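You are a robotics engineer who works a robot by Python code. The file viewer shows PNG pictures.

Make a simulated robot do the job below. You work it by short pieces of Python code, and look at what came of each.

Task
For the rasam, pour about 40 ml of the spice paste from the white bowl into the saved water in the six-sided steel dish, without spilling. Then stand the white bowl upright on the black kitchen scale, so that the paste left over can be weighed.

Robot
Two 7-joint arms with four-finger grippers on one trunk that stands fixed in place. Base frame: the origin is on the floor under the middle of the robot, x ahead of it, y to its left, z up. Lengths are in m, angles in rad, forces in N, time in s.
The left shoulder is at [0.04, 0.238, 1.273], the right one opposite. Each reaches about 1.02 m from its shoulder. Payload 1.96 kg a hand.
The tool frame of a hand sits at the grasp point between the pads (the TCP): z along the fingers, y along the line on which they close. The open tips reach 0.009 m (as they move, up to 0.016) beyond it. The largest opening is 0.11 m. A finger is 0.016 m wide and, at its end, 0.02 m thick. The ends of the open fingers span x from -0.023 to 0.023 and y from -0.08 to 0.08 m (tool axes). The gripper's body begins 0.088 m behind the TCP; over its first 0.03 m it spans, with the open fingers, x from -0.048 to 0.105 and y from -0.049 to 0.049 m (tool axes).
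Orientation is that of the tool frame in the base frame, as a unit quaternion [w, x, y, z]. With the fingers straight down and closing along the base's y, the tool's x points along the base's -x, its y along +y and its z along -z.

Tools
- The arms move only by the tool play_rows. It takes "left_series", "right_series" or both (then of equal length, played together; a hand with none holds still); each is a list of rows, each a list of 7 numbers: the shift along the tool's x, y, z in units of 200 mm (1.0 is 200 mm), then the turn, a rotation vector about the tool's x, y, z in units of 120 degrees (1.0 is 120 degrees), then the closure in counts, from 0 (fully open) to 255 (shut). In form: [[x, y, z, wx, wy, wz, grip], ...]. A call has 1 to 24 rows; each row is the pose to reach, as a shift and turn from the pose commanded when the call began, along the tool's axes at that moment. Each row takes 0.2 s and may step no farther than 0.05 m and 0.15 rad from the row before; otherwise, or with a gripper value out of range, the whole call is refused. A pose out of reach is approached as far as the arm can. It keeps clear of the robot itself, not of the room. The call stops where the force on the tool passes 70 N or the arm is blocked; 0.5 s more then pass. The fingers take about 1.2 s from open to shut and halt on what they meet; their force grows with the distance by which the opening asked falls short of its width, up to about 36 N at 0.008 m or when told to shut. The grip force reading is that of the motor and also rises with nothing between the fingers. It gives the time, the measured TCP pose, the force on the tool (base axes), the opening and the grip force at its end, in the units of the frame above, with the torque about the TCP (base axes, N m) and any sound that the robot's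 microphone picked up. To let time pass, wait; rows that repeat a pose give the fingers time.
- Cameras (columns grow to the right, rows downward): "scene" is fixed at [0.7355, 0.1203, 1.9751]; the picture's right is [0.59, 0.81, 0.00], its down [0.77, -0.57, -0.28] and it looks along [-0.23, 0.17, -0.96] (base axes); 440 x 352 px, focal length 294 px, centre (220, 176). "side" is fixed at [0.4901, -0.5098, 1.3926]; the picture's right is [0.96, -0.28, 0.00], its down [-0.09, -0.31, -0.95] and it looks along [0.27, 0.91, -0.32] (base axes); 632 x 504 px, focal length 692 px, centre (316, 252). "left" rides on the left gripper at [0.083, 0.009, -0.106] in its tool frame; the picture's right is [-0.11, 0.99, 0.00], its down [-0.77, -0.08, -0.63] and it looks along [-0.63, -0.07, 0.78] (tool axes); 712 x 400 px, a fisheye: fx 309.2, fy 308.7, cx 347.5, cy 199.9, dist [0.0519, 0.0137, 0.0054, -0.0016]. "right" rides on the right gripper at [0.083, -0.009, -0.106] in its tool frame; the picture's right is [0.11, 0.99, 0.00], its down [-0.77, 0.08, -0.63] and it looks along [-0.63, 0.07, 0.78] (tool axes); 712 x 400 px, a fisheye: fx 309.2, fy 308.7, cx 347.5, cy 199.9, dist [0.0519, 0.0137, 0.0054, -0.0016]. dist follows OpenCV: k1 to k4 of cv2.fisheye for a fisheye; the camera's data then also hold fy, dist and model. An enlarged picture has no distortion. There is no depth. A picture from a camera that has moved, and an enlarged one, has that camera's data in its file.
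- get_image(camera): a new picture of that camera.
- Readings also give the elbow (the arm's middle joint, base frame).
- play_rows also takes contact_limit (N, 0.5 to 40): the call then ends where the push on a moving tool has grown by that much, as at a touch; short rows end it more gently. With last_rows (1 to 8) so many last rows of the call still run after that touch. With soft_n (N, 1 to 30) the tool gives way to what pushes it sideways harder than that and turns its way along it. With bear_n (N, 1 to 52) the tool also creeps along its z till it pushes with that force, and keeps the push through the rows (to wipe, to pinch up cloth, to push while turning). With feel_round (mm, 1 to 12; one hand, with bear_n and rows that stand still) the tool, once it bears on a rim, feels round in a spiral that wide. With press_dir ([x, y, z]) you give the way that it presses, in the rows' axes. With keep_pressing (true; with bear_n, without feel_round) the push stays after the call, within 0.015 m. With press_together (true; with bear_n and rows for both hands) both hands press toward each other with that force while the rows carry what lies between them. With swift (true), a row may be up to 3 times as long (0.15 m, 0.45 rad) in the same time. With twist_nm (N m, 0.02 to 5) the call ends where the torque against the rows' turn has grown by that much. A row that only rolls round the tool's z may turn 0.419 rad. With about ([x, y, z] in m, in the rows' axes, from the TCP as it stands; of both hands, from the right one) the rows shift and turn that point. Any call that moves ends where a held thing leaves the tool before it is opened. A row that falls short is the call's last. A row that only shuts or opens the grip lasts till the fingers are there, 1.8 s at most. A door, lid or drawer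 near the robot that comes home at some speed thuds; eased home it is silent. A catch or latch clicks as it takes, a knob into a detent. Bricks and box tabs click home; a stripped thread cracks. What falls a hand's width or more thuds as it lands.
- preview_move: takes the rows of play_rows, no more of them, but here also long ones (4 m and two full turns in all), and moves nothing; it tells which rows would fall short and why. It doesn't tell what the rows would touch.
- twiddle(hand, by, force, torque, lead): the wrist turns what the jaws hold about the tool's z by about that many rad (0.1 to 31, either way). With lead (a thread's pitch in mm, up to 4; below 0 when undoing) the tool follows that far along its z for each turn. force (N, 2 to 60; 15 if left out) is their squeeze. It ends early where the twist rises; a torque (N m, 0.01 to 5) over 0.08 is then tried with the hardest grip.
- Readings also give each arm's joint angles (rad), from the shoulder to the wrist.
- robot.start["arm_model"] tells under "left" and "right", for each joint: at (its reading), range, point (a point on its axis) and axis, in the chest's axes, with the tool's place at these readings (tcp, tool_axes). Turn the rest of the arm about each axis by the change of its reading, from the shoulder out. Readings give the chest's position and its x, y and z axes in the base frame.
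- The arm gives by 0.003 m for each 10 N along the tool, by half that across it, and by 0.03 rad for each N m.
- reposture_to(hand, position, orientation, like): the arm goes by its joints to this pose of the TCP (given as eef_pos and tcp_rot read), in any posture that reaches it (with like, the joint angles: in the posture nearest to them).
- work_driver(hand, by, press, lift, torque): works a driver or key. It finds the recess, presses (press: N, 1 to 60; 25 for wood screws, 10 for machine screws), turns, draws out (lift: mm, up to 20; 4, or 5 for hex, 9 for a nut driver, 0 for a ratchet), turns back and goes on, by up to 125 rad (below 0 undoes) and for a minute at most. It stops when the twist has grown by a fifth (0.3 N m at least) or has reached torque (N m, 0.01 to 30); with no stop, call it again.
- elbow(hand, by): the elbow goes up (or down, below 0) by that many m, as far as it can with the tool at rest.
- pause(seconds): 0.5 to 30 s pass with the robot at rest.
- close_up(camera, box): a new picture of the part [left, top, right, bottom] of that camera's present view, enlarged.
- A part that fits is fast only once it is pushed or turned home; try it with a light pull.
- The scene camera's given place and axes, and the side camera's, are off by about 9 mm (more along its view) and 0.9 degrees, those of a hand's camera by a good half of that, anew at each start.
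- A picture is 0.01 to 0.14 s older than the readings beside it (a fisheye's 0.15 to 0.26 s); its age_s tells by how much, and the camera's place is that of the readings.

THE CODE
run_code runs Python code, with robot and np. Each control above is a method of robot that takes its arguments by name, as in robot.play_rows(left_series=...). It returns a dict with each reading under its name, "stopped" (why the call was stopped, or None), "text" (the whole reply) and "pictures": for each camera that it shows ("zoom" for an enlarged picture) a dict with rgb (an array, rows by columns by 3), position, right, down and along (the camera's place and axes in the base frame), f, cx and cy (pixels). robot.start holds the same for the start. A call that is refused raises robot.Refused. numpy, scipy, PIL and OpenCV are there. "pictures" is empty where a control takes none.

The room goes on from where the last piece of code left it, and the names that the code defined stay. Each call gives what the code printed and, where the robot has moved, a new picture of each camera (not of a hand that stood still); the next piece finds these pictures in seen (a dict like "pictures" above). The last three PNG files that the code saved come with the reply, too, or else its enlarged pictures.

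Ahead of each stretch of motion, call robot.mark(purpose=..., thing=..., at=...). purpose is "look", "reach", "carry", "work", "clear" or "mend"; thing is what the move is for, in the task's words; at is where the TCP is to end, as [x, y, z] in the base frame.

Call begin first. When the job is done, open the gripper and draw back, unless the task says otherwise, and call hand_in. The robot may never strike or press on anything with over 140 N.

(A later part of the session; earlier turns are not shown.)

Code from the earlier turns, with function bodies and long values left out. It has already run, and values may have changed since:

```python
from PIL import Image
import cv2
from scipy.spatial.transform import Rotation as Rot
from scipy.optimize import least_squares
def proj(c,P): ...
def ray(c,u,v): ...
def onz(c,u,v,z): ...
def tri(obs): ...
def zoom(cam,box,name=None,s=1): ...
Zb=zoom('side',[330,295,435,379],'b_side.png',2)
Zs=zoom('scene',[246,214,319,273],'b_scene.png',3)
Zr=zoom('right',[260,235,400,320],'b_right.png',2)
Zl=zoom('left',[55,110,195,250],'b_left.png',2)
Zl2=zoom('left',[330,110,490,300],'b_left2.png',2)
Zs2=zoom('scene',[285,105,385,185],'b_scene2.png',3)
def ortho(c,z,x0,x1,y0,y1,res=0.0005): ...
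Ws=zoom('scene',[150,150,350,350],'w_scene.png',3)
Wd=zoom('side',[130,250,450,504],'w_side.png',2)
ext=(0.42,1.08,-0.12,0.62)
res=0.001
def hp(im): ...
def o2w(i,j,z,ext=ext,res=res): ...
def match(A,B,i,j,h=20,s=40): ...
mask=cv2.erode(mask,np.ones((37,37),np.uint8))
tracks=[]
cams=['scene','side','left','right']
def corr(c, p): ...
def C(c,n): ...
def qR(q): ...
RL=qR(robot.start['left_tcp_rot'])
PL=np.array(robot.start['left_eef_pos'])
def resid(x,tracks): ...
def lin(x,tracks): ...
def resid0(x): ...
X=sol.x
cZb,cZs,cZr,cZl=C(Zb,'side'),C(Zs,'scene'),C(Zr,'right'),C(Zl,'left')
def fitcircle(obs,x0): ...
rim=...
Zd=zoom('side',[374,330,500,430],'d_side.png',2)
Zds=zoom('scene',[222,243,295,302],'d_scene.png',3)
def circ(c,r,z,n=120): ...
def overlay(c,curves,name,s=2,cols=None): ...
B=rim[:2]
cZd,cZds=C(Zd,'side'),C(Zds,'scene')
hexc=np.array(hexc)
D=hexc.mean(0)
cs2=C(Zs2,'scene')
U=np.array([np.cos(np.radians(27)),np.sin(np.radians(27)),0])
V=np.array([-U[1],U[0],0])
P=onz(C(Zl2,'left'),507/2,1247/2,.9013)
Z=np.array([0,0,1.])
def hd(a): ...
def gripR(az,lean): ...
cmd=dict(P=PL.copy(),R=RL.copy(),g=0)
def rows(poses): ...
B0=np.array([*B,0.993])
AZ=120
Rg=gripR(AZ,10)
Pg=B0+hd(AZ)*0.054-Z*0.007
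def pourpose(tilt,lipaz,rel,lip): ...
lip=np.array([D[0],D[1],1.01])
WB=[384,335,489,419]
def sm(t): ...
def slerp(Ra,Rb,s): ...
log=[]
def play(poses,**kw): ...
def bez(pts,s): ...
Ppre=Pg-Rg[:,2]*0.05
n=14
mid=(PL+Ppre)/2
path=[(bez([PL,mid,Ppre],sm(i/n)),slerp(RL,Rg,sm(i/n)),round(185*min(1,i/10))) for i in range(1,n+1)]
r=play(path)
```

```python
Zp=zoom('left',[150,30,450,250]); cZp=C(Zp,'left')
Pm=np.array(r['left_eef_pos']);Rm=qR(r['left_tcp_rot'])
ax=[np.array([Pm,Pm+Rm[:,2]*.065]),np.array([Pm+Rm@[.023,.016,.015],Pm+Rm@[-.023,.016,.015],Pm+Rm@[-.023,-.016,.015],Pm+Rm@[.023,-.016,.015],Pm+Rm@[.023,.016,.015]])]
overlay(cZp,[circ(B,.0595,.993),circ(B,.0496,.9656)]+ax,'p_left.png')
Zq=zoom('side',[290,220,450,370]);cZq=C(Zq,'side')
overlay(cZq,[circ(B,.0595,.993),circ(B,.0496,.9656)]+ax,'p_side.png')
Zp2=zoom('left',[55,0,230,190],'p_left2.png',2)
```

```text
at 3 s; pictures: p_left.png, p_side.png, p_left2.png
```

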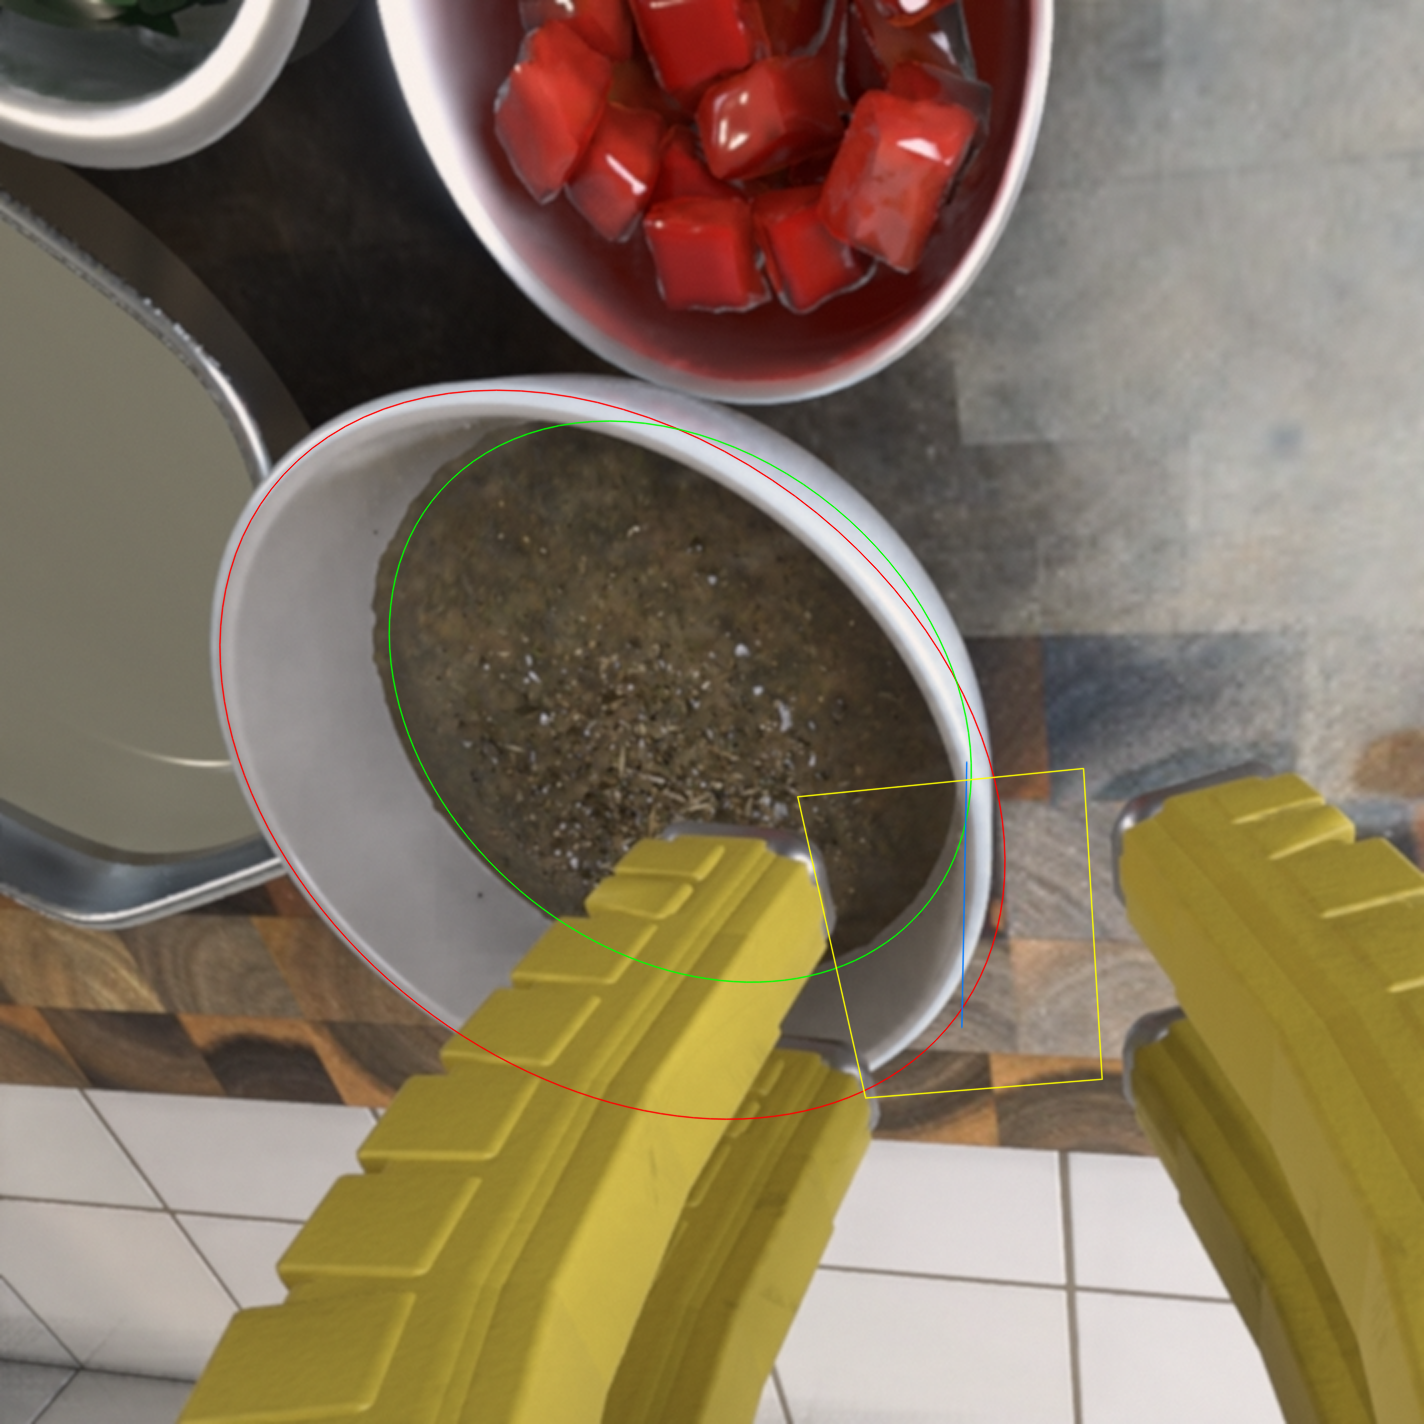

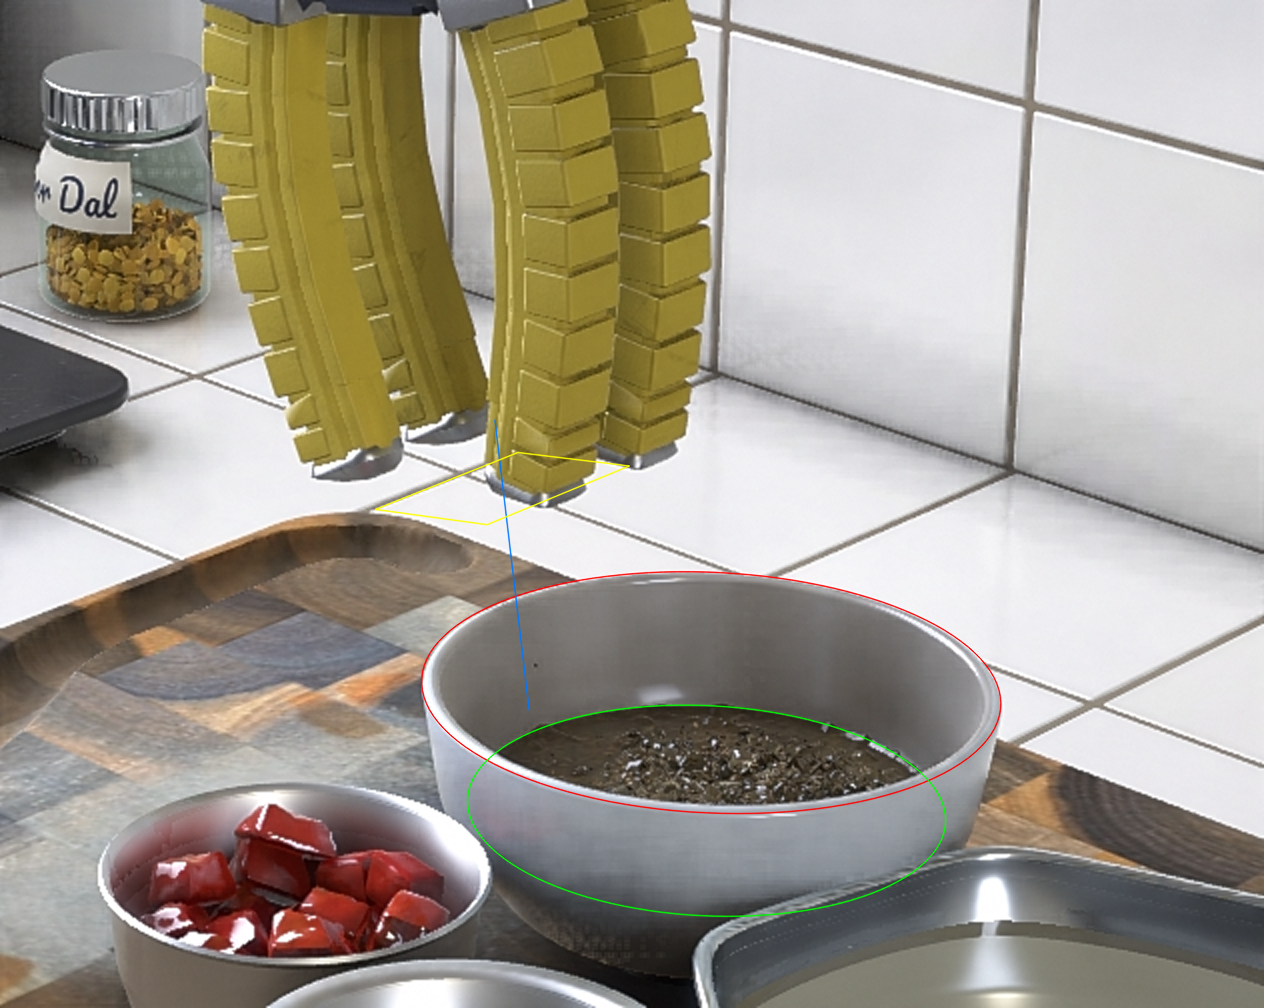

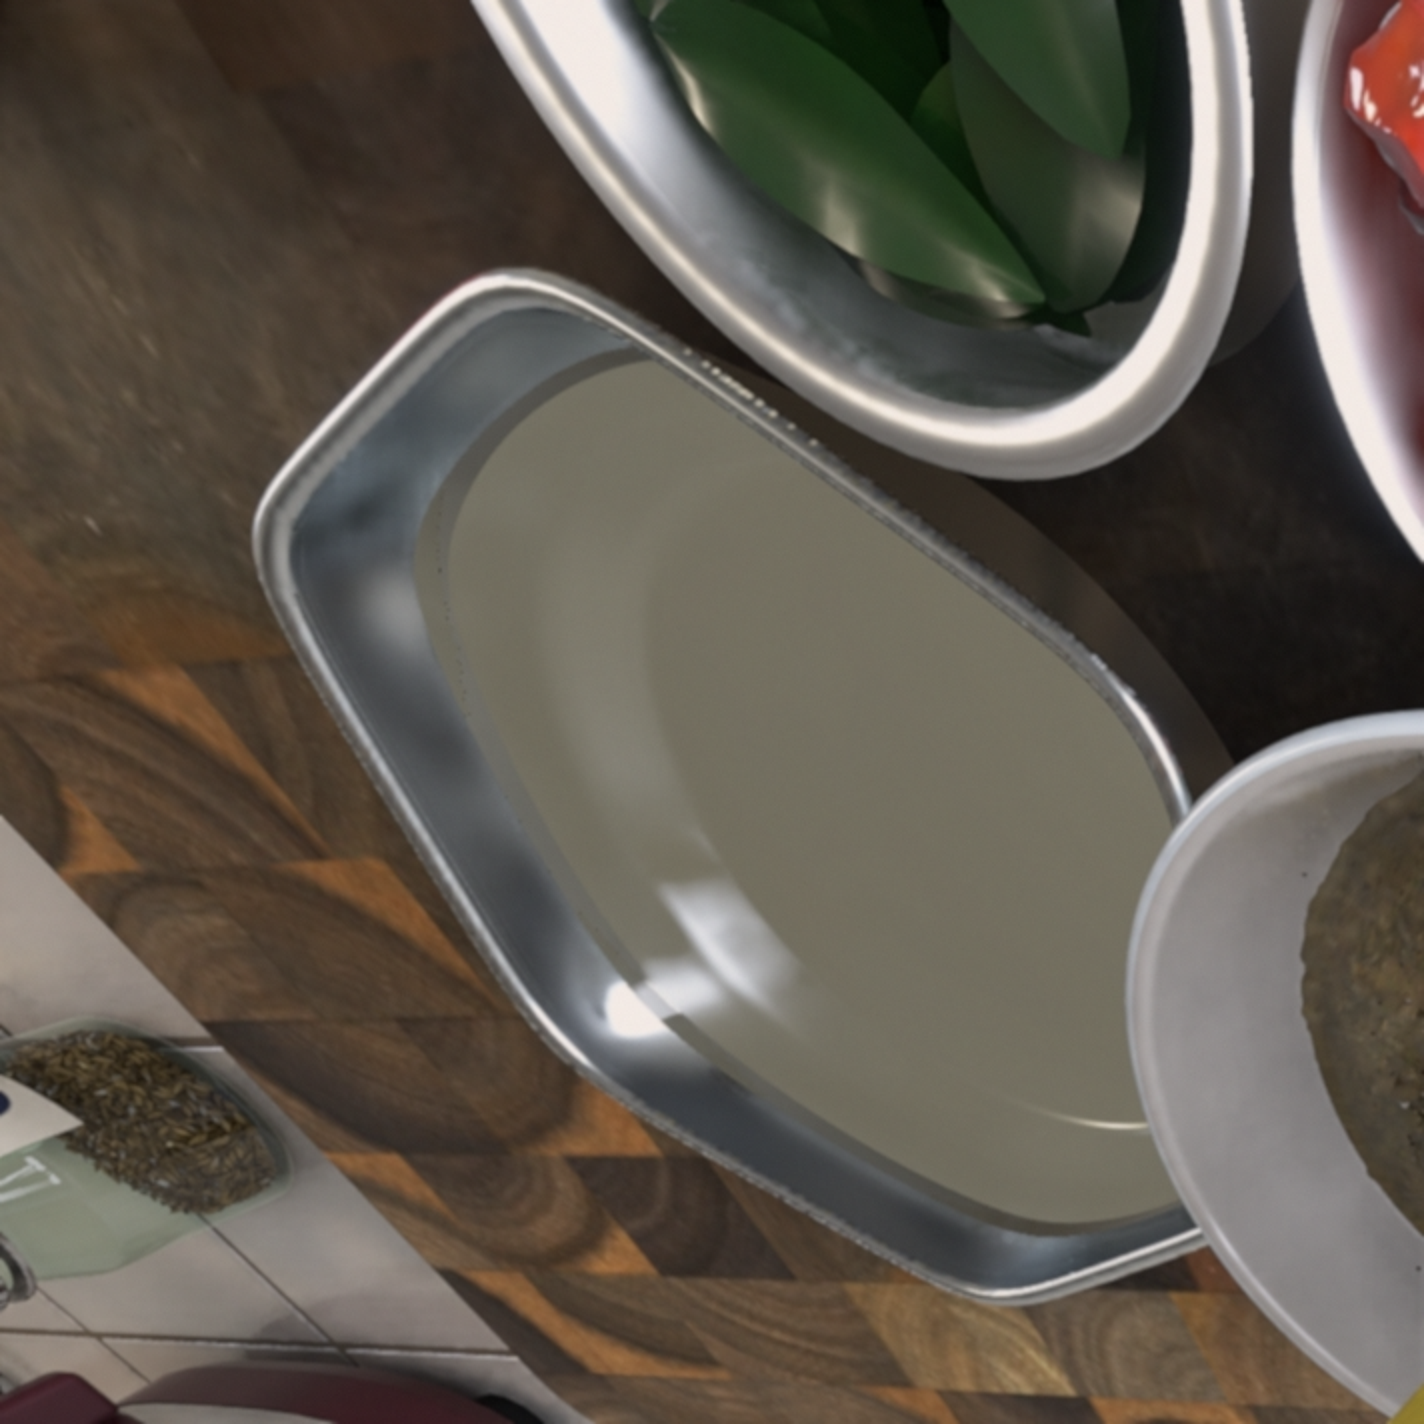

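```python
def tooluv(c,u,v,z,P,R):
    o=R.T@(c['position']-P);d=R.T@ray(c,u,v);return o+d*(z-o[2])/d[2]
tips=[((812,860),(1113,830)),((835,920),(1120,895)),((868,1068),(1123,1058)),((880,1112),(1128,1097))]
for c in (Zp,cZp):
  for a,b in tips: print(tooluv(c,a[0]/2,a[1]/2,.003,Pm,Rm),tooluv(c,b[0]/2,b[1]/2,.003,Pm,Rm))
# more board matches from the new hand-camera pose
Zp3=zoom('left',[340,0,590,235])
tr2=[]
cWs=C(Ws,'scene');Href=hp(ortho(cWs,0.937,*ext,res))
cWd=C(Wd,'side');Hd=hp(ortho(cWd,0.937,*ext,res))
for c in (Zp,Zp2,Zp3):
    k=C(c,'left');k['rgb']=cv2.GaussianBlur(k['rgb'],(0,0),1.2);o=ortho(k,0.937,*ext,res);h=hp(o)
    ok=cv2.erode((o.sum(2)>0).astype(np.uint8),np.ones((41,41),np.uint8))
    for j in range(0,740,14):
        for i in range(0,660,14):
            if mask[j,i] and ok[j,i]:
                m=match(Href,h,i,j,s=12)
                if m: tr2.append(('board',[('scene',Ws,*proj(cWs,o2w(i,j,.937))[0]),('left',c,*proj(k,o2w(m[0],m[1],.937))[0])]))
print(len(tr2))
rimobs=[('side',Zb,2,[(108,330),(130,266),(220,189),(390,137),(570,123),(720,129),(1110,283),(1141,365)]),
 ('scene',Zs,3,[(326,520),(640,200),(982,560),(670,873),(440,268),(370,355),(855,284),(810,842)]),
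 ('right',Zr,2,[(655,945),(1153,940),(900,1083),(1113,1022),(677,1005)]),
 ('left',Zl,2,[(789,925),(865,1065),(1100,1170)]),
 ('left',Zp,2,[(210,640),(270,468),(228,765),(279,860),(455,1031),(993,860),(872,1070),(965,978)])]
def res2(x):
    r=list(resid(x[:27],tracks+tr2))
    for n,c,s,pts in rimobs:
        k=corr(c,x[6*cams.index(n):6*cams.index(n)+6]);Cc=circ(x[27:29],x[30],x[29],1441)
        for u,v in pts:
            d=ray(k,u/s,v/s);dist=np.linalg.norm(np.cross(Cc-k['position'],d),axis=1).min()
            sg=np.sign(np.linalg.norm(onz(k,u/s,v/s,x[29])[:2]-x[27:29])-x[30])
            r.append((sg*dist-0.0018)/0.0002)
    k=corr(Zp,x[12:18]);T=np.array([[tooluv(k,p[0]/2,p[1]/2,.003,Pm,Rm) for p in t] for t in tips])
    r.append(T[:,:,1].mean()/0.0004);r.append(T[:,:,0].mean()/0.0015)
    return np.array(r)
s2=least_squares(res2,np.r_[X,B,.993,.0575],x_scale=.01,diff_step=None,max_nfev=25)
X2=s2.x;print(X2[:24].reshape(4,6),X2[24:]);print(s2.fun[-34:])
```

```text
[ 0.0172 -0.0138  0.003 ] [0.0174 0.0181 0.003 ]
[ 0.0093 -0.0128  0.003 ] [0.0093 0.0186 0.003 ]
[-0.0126 -0.0126  0.003 ] [-0.0143  0.0183  0.003 ]
[-0.02   -0.0123  0.003 ] [-0.0208  0.0187  0.003 ]
[ 0.0218 -0.0133  0.003 ] [0.022  0.0182 0.003 ]
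[ 0.0141 -0.0123  0.003 ] [0.014  0.0186 0.003 ]
[-0.0074 -0.0122  0.003 ] [-0.0091  0.0181  0.003 ]
[-0.0147 -0.0119  0.003 ] [-0.0154  0.0185  0.003 ]
42
[[-0.0036  0.0069 -0.0075 -0.0116  0.0028  0.0051]
 [-0.0003 -0.0044 -0.0101 -0.0032  0.0004 -0.0014]
 [-0.0004 -0.0004 -0.0024  0.0023 -0.0129  0.0049]
 [ 0.002   0.0031 -0.0133 -0.0035 -0.0011  0.0062]] [0.9391 0.9223 0.903  0.8272 0.3032 0.9937 0.0582]
[-1.2286 -2.1515  0.5579  0.3673 -0.616   0.8101  1.137  -1.0046 -0.5409  1.0359 -0.297  -0.3293  1.5131 -1.3405 -0.3369  0.3409 -0.5982 -2.0032 -2.4734
  1.2833  1.0951  1.1493  3.7507 -3.6219 -1.5288  0.2733  1.8363 -0.1341 -0.5651  2.112  -1.251   2.667   1.7394 -0.3935]
at 3 s; pictures: 032_zoom.png
```

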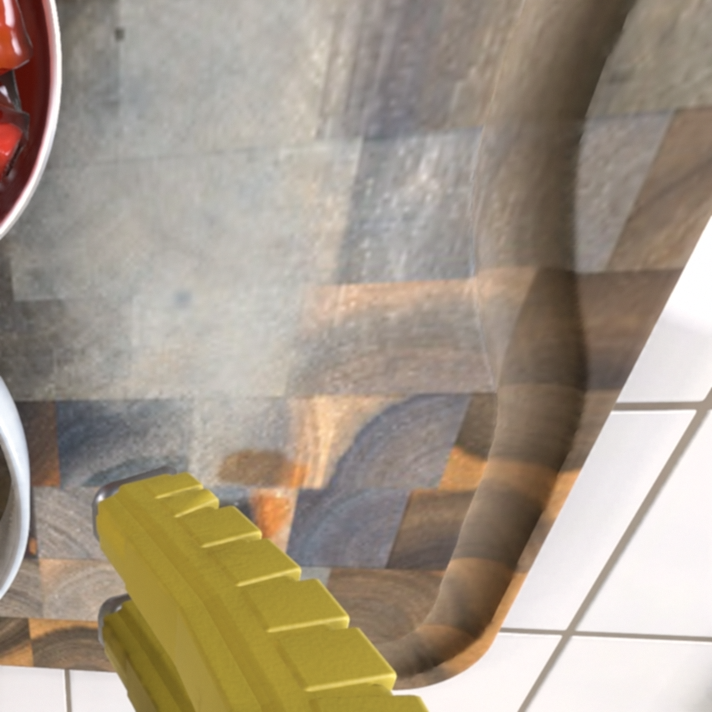

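```python
CP={n:X2[6*i:6*i+6] for i,n in enumerate(cams)}
B=X2[27:29];ZRIM=X2[29];ZB=X2[24];ZS=X2[25]
B0=np.array([*B,ZRIM])
cZd,cZds=C(Zd,'side'),C(Zds,'scene')
hexc=np.array([tri([(cZd,a[0]/2,a[1]/2),(cZds,b[0]/3,b[1]/3)])[0] for a,b in zip([(62,320),(510,172),(1040,285),(1195,565),(745,738),(130,570)],[(668,128),(1000,375),(975,795),(612,958),(270,695),(315,285)])])
D=hexc.mean(0);print(D)
Rg=gripR(AZ,22);Pg=np.array([*B,0.980])+hd(AZ)*0.0543
P0,R0=cmd['P'].copy(),cmd['R'].copy()
Pc=Pg-np.array([0.001,0,0])
n=7
path=[(P0+(Pc-P0)*sm(i/n),slerp(R0,Rg,sm(i/n)),185) for i in range(1,n+1)]
robot.mark(purpose='reach',thing='white bowl',at=[float(a) for a in Pg])
r=play(path)
Zq=zoom('side',[305,275,440,380],'p_side.png',2)
Zp4=zoom('left',[100,100,450,400],'p_left.png',2)
```

```text
[0.8518 0.1826 0.9753]
time: 5.1
left_eef_pos: [0.7994, 0.3512, 0.9817]
left_tcp_rot: [0.051, -0.256, 0.947, -0.186]
left_ft_force: [-0.4, -0.6, 0.4]
left_wrist_torque: [0.0, 0.01, 0.01]
left_grip_width: 0.0318
left_finger_force: 3.5
left_joint angles: [1.264, -0.065, 1.035, 0.852, 1.759, 2.201, 2.3]
left_elbow: [0.4668, 0.2386, 1.1555]
left joints allow a turn about the tool's z of: [5.76, -0.698]
err [0.0004 0.001  0.0017] [-0.1728 -0.1906  0.2693]
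at 5 s; pictures: scene, left, side, p_side.png, p_left.png
```

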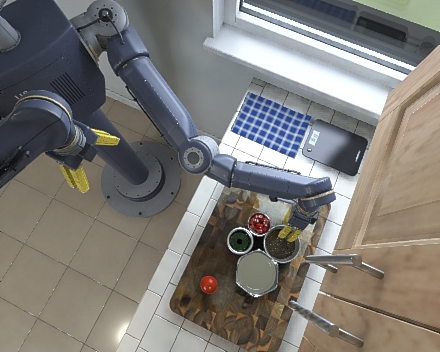

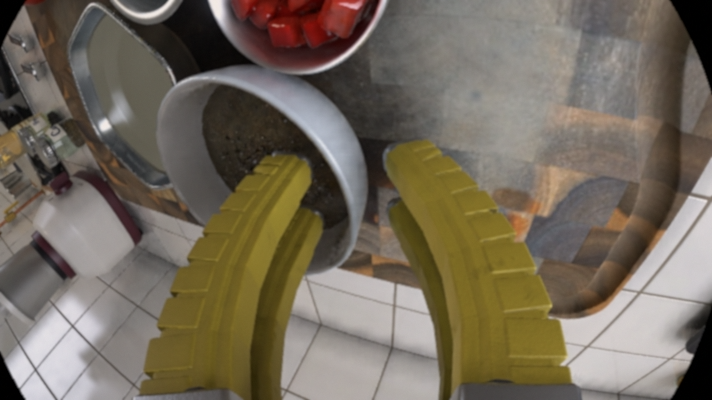

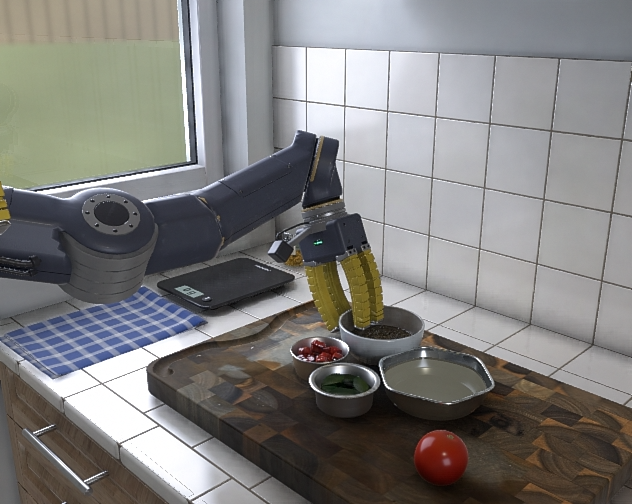

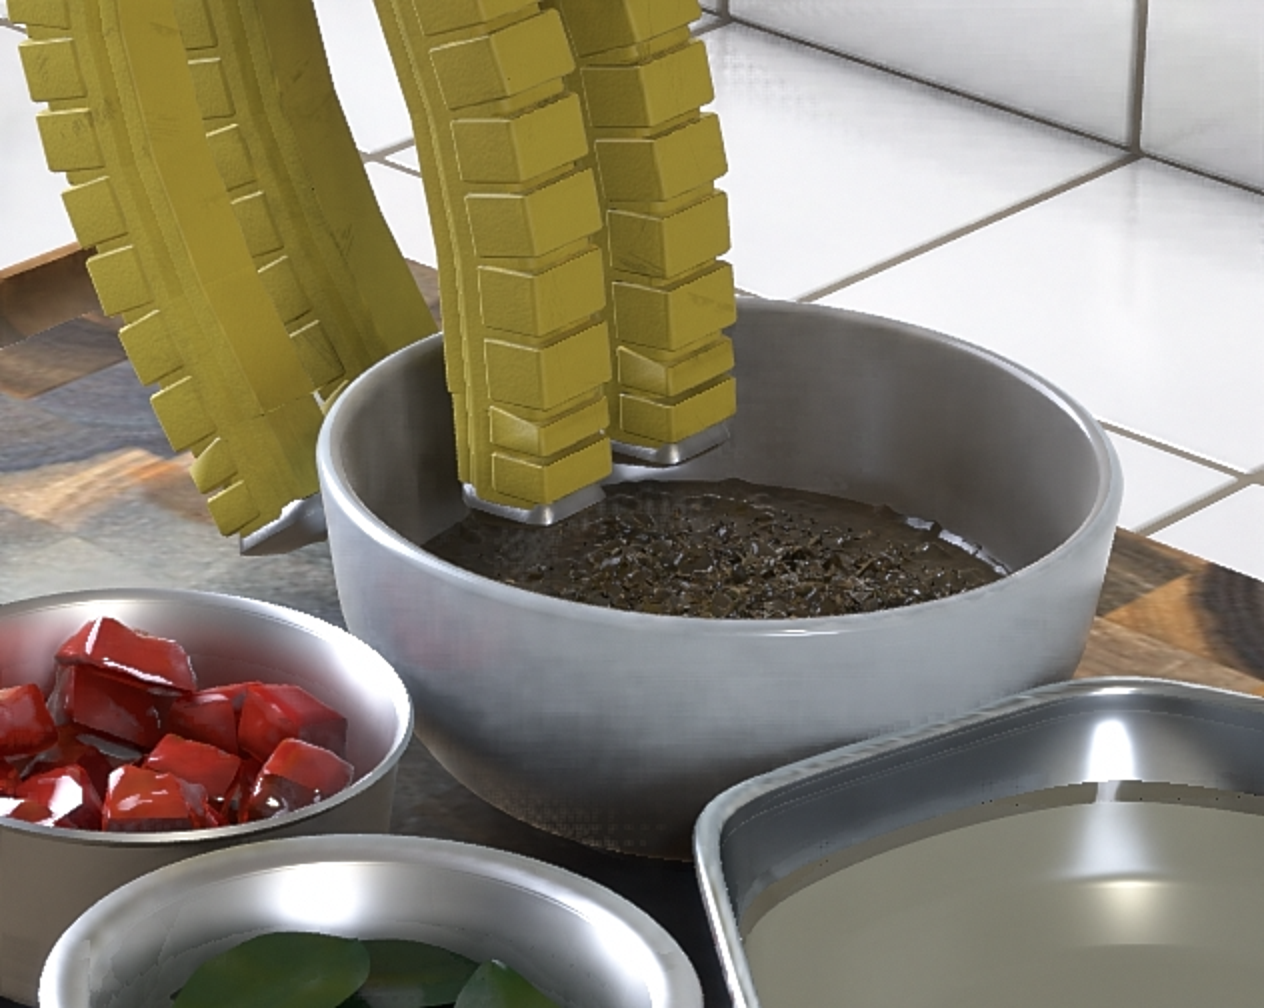

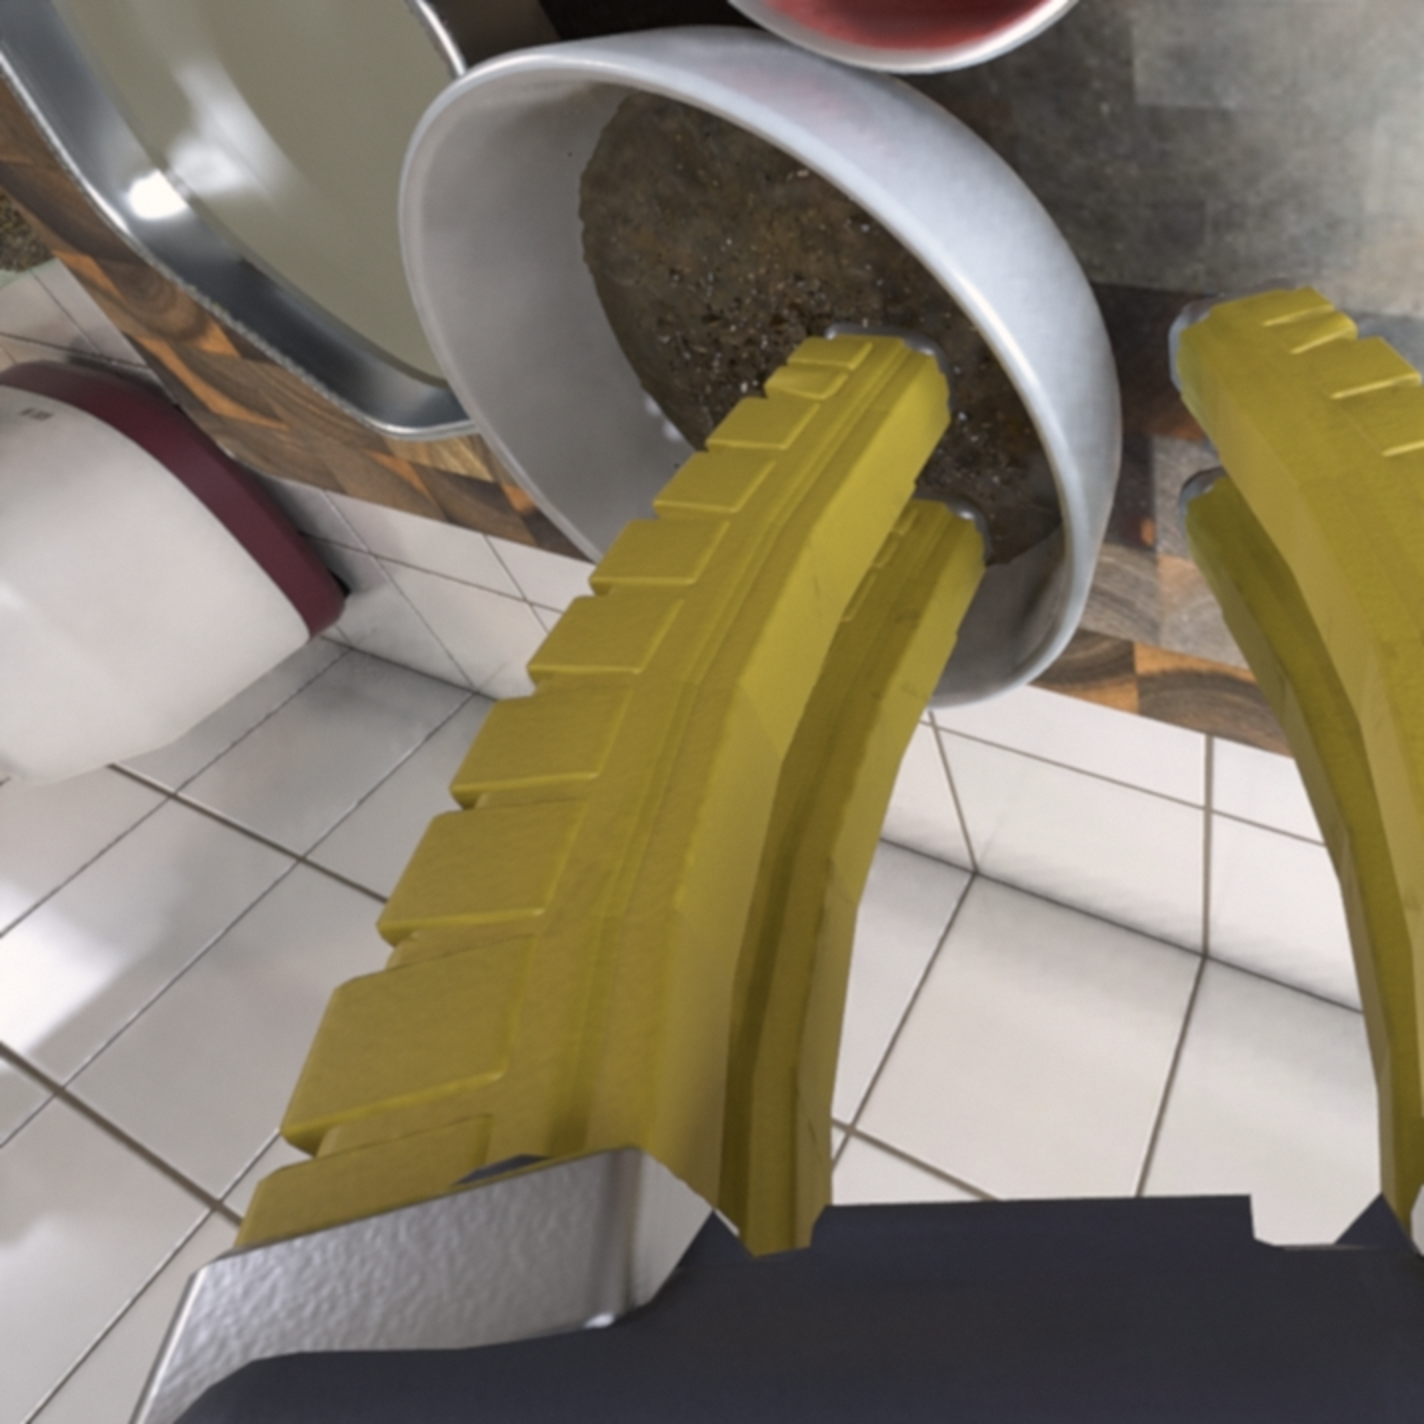

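```python
Pm4=np.array(r['left_eef_pos']);Rm4=qR(r['left_tcp_rot'])
f0=robot.pause(seconds=2);print(f0['left_ft_force'],f0['left_wrist_torque']);print(f0['text'][-300:])
r=play([(cmd['P'],cmd['R'],g) for g in (215,255)])
Zq=zoom('side',[305,275,440,380]);overlay(C(Zq,'side'),[circ(B,.06,ZRIM)],'p_side.png')
Zp5=zoom('left',[100,40,450,300]);overlay(C(Zp5,'left'),[circ(B,.06,ZRIM)],'p_left.png');
```

```text
[0.4, -0.3, -0.4] [0.02, 0.01, -0.02]
1]
right_wrist_torque: [0.02, 0.0, 0.04]
right_grip_width: 0.11
right_finger_force: 0.0
right_joint angles: [2.108, 0.312, -1.496, 2.084, -1.59, 1.843, -2.417]
right_elbow: [0.4128, -0.3435, 1.4996]
chest position: [0.0001, 0.0, 1.2735]
chest axes: [[1.0, 0.0, 0.0], [0.0, 1.0, 0.0], [0.0, 0.0, 1.0]]
time: 8.2
left_eef_pos: [0.7993, 0.3512, 0.982]
left_tcp_rot: [0.051, -0.256, 0.947, -0.185]
left_ft_force: [-1.1, 0.8, 0.0]
left_mean force: [-0.28, -0.04, 0.02]
left_wrist_torque: [0.1, 0.0, 0.02]
left_grip_width: 0.0024
left_finger_force: 33.8
left_joint angles: [1.264, -0.065, 1.033, 0.853, 1.758, 2.201, 2.3]
left_elbow: [0.4668, 0.2386, 1.1555]
left joints allow a turn about the tool's z of: [5.76, -0.698]
err [0.0003 0.001  0.002 ] [-0.0641 -0.1615  0.275 ]
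at 8 s; pictures: scene, left, side, p_side.png, p_left.png
```

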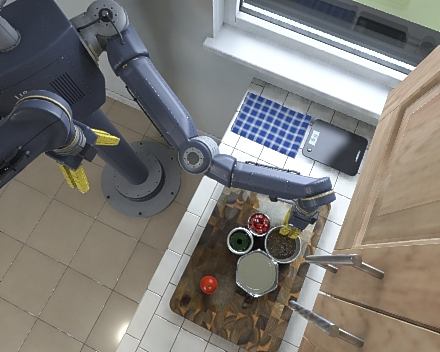

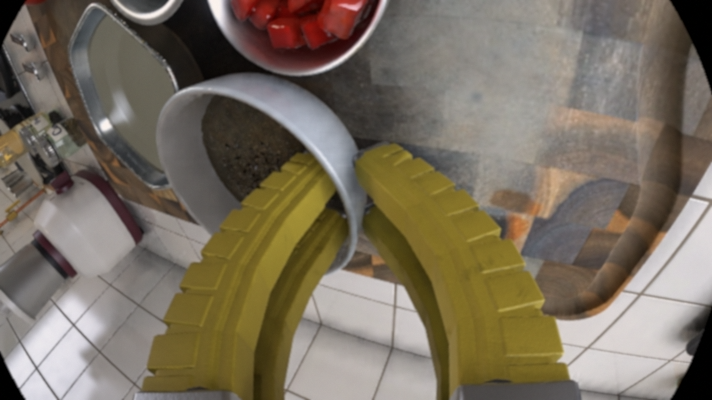

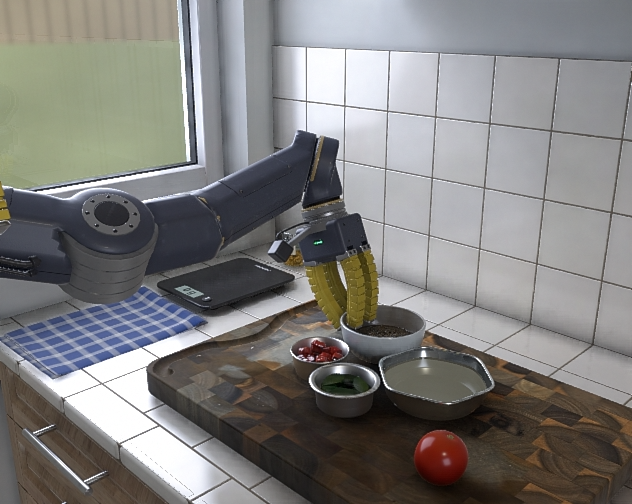

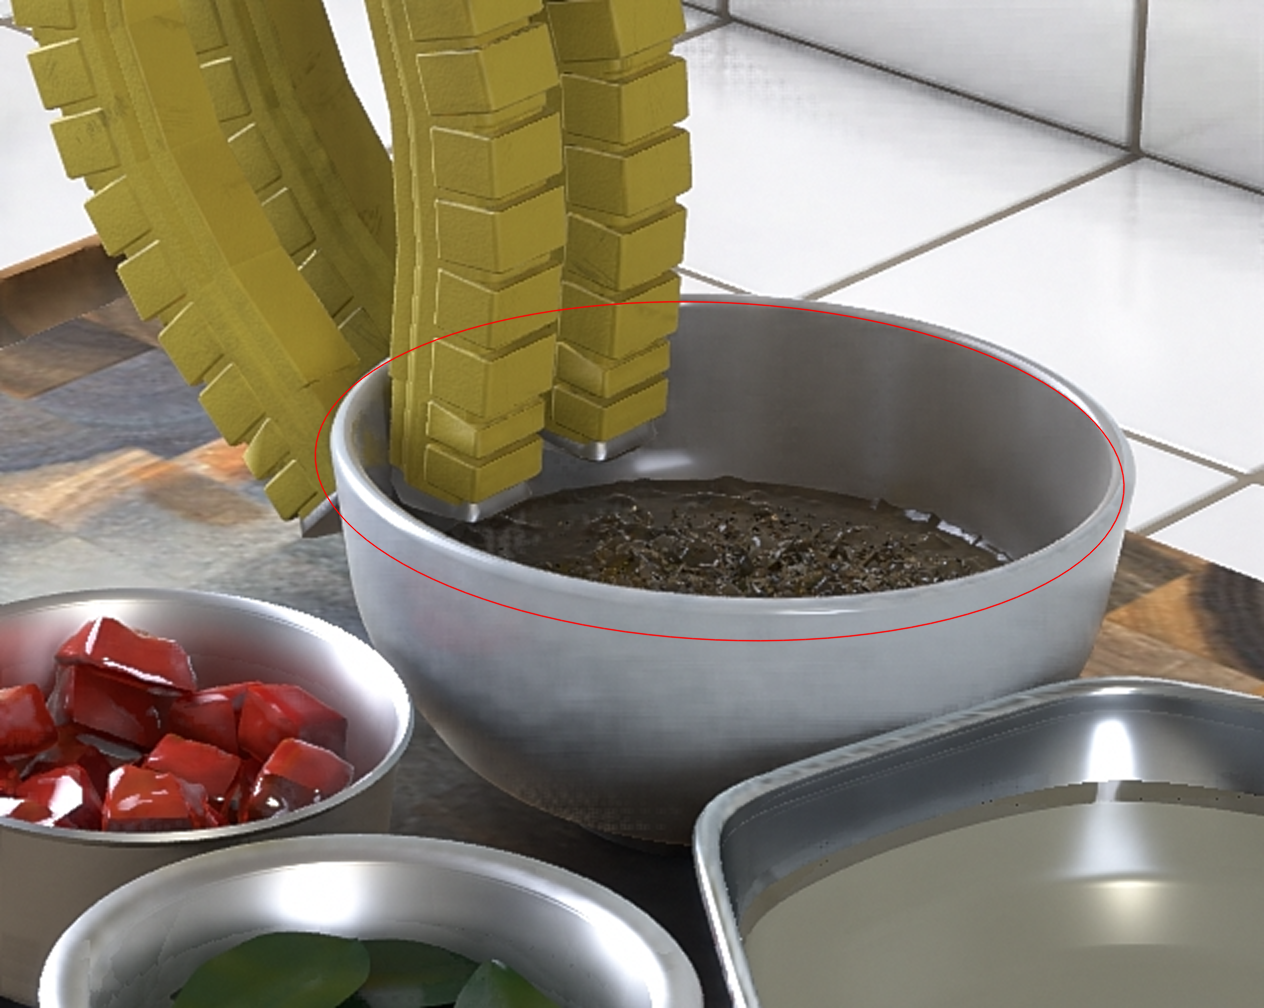

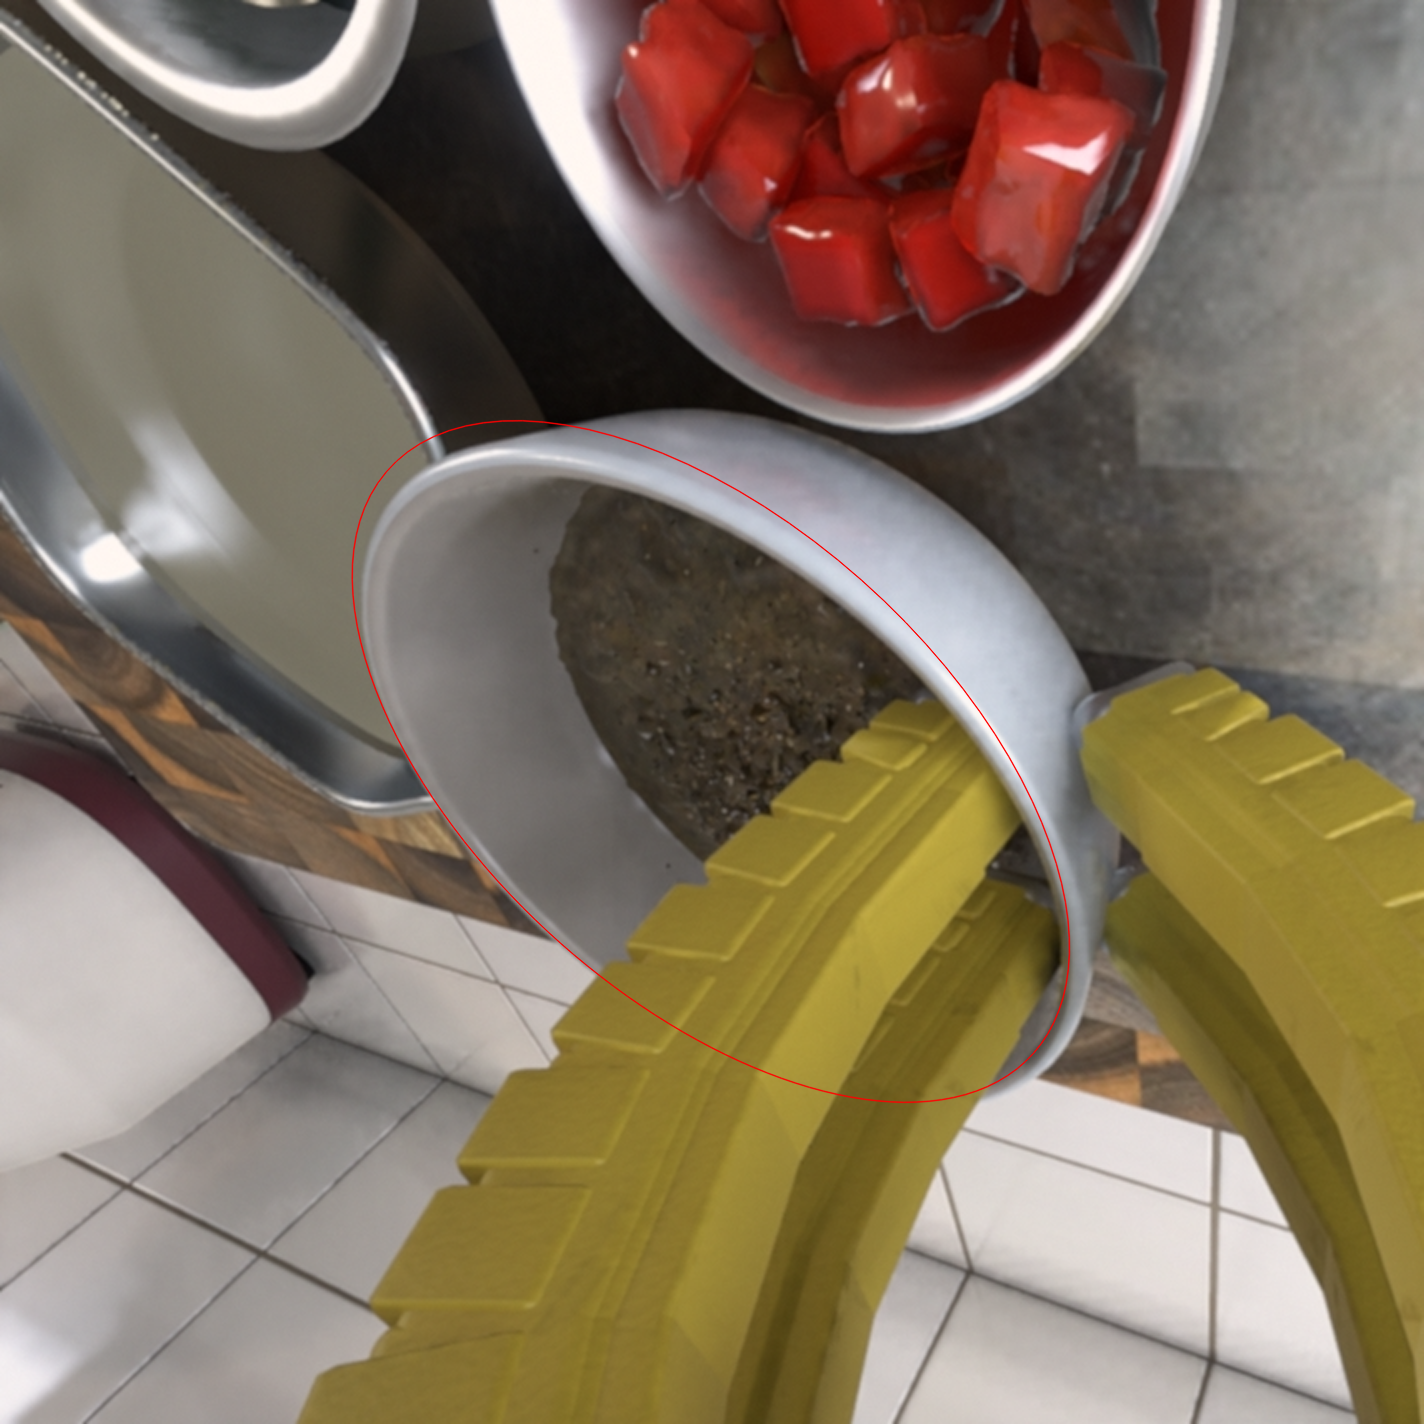

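```python
print({k:v for k,v in f0.items() if 'mean' in k})
P0,R0=cmd['P'].copy(),cmd['R'].copy()
P1=P0+np.array([0,0,0.055])
robot.mark(purpose='carry',thing='white bowl',at=[float(a) for a in P1])
n=6
r=play([(P0+(P1-P0)*sm(i/n),R0,255) for i in range(1,n+1)])
f1=robot.pause(seconds=3);print({k:v for k,v in f1.items() if 'mean' in k},f1['left_wrist_torque'])
Zq6=zoom('side',[325,250,440,342],'p_side.png',2)
Zp6=zoom('left',[100,40,450,300],'p_left.png',2)
Zs6=zoom('scene',[250,214,323,273],'p_scene.png',3)
```

```text
{'left_mean force': [-0.23, 0.03, -0.14], 'right_mean force': [0.0, -0.13, 0.01]}
time: 9.9
left_eef_pos: [0.7994, 0.3507, 1.0347]
left_tcp_rot: [0.05, -0.255, 0.948, -0.183]
left_ft_force: [-0.2, -0.9, -2.9]
left_wrist_torque: [0.13, 0.09, 0.0]
left_grip_width: 0.0013
left_finger_force: 33.8
left_joint angles: [1.326, -0.068, 1.005, 0.876, 1.651, 2.334, 2.232]
left_elbow: [0.4735, 0.2366, 1.1803]
left joints allow a turn about the tool's z of: [5.76, -0.698]
err [ 0.0004  0.0005 -0.0003] [ 0.1509 -0.01    0.1273]
{'left_mean force': [-0.2, 0.04, -3.08], 'right_mean force': [-0.09, 0.1, 0.05]} [0.15, 0.07, 0.02]
at 13 s; pictures: scene, left, side, p_side.png, p_left.png, p_scene.png
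```

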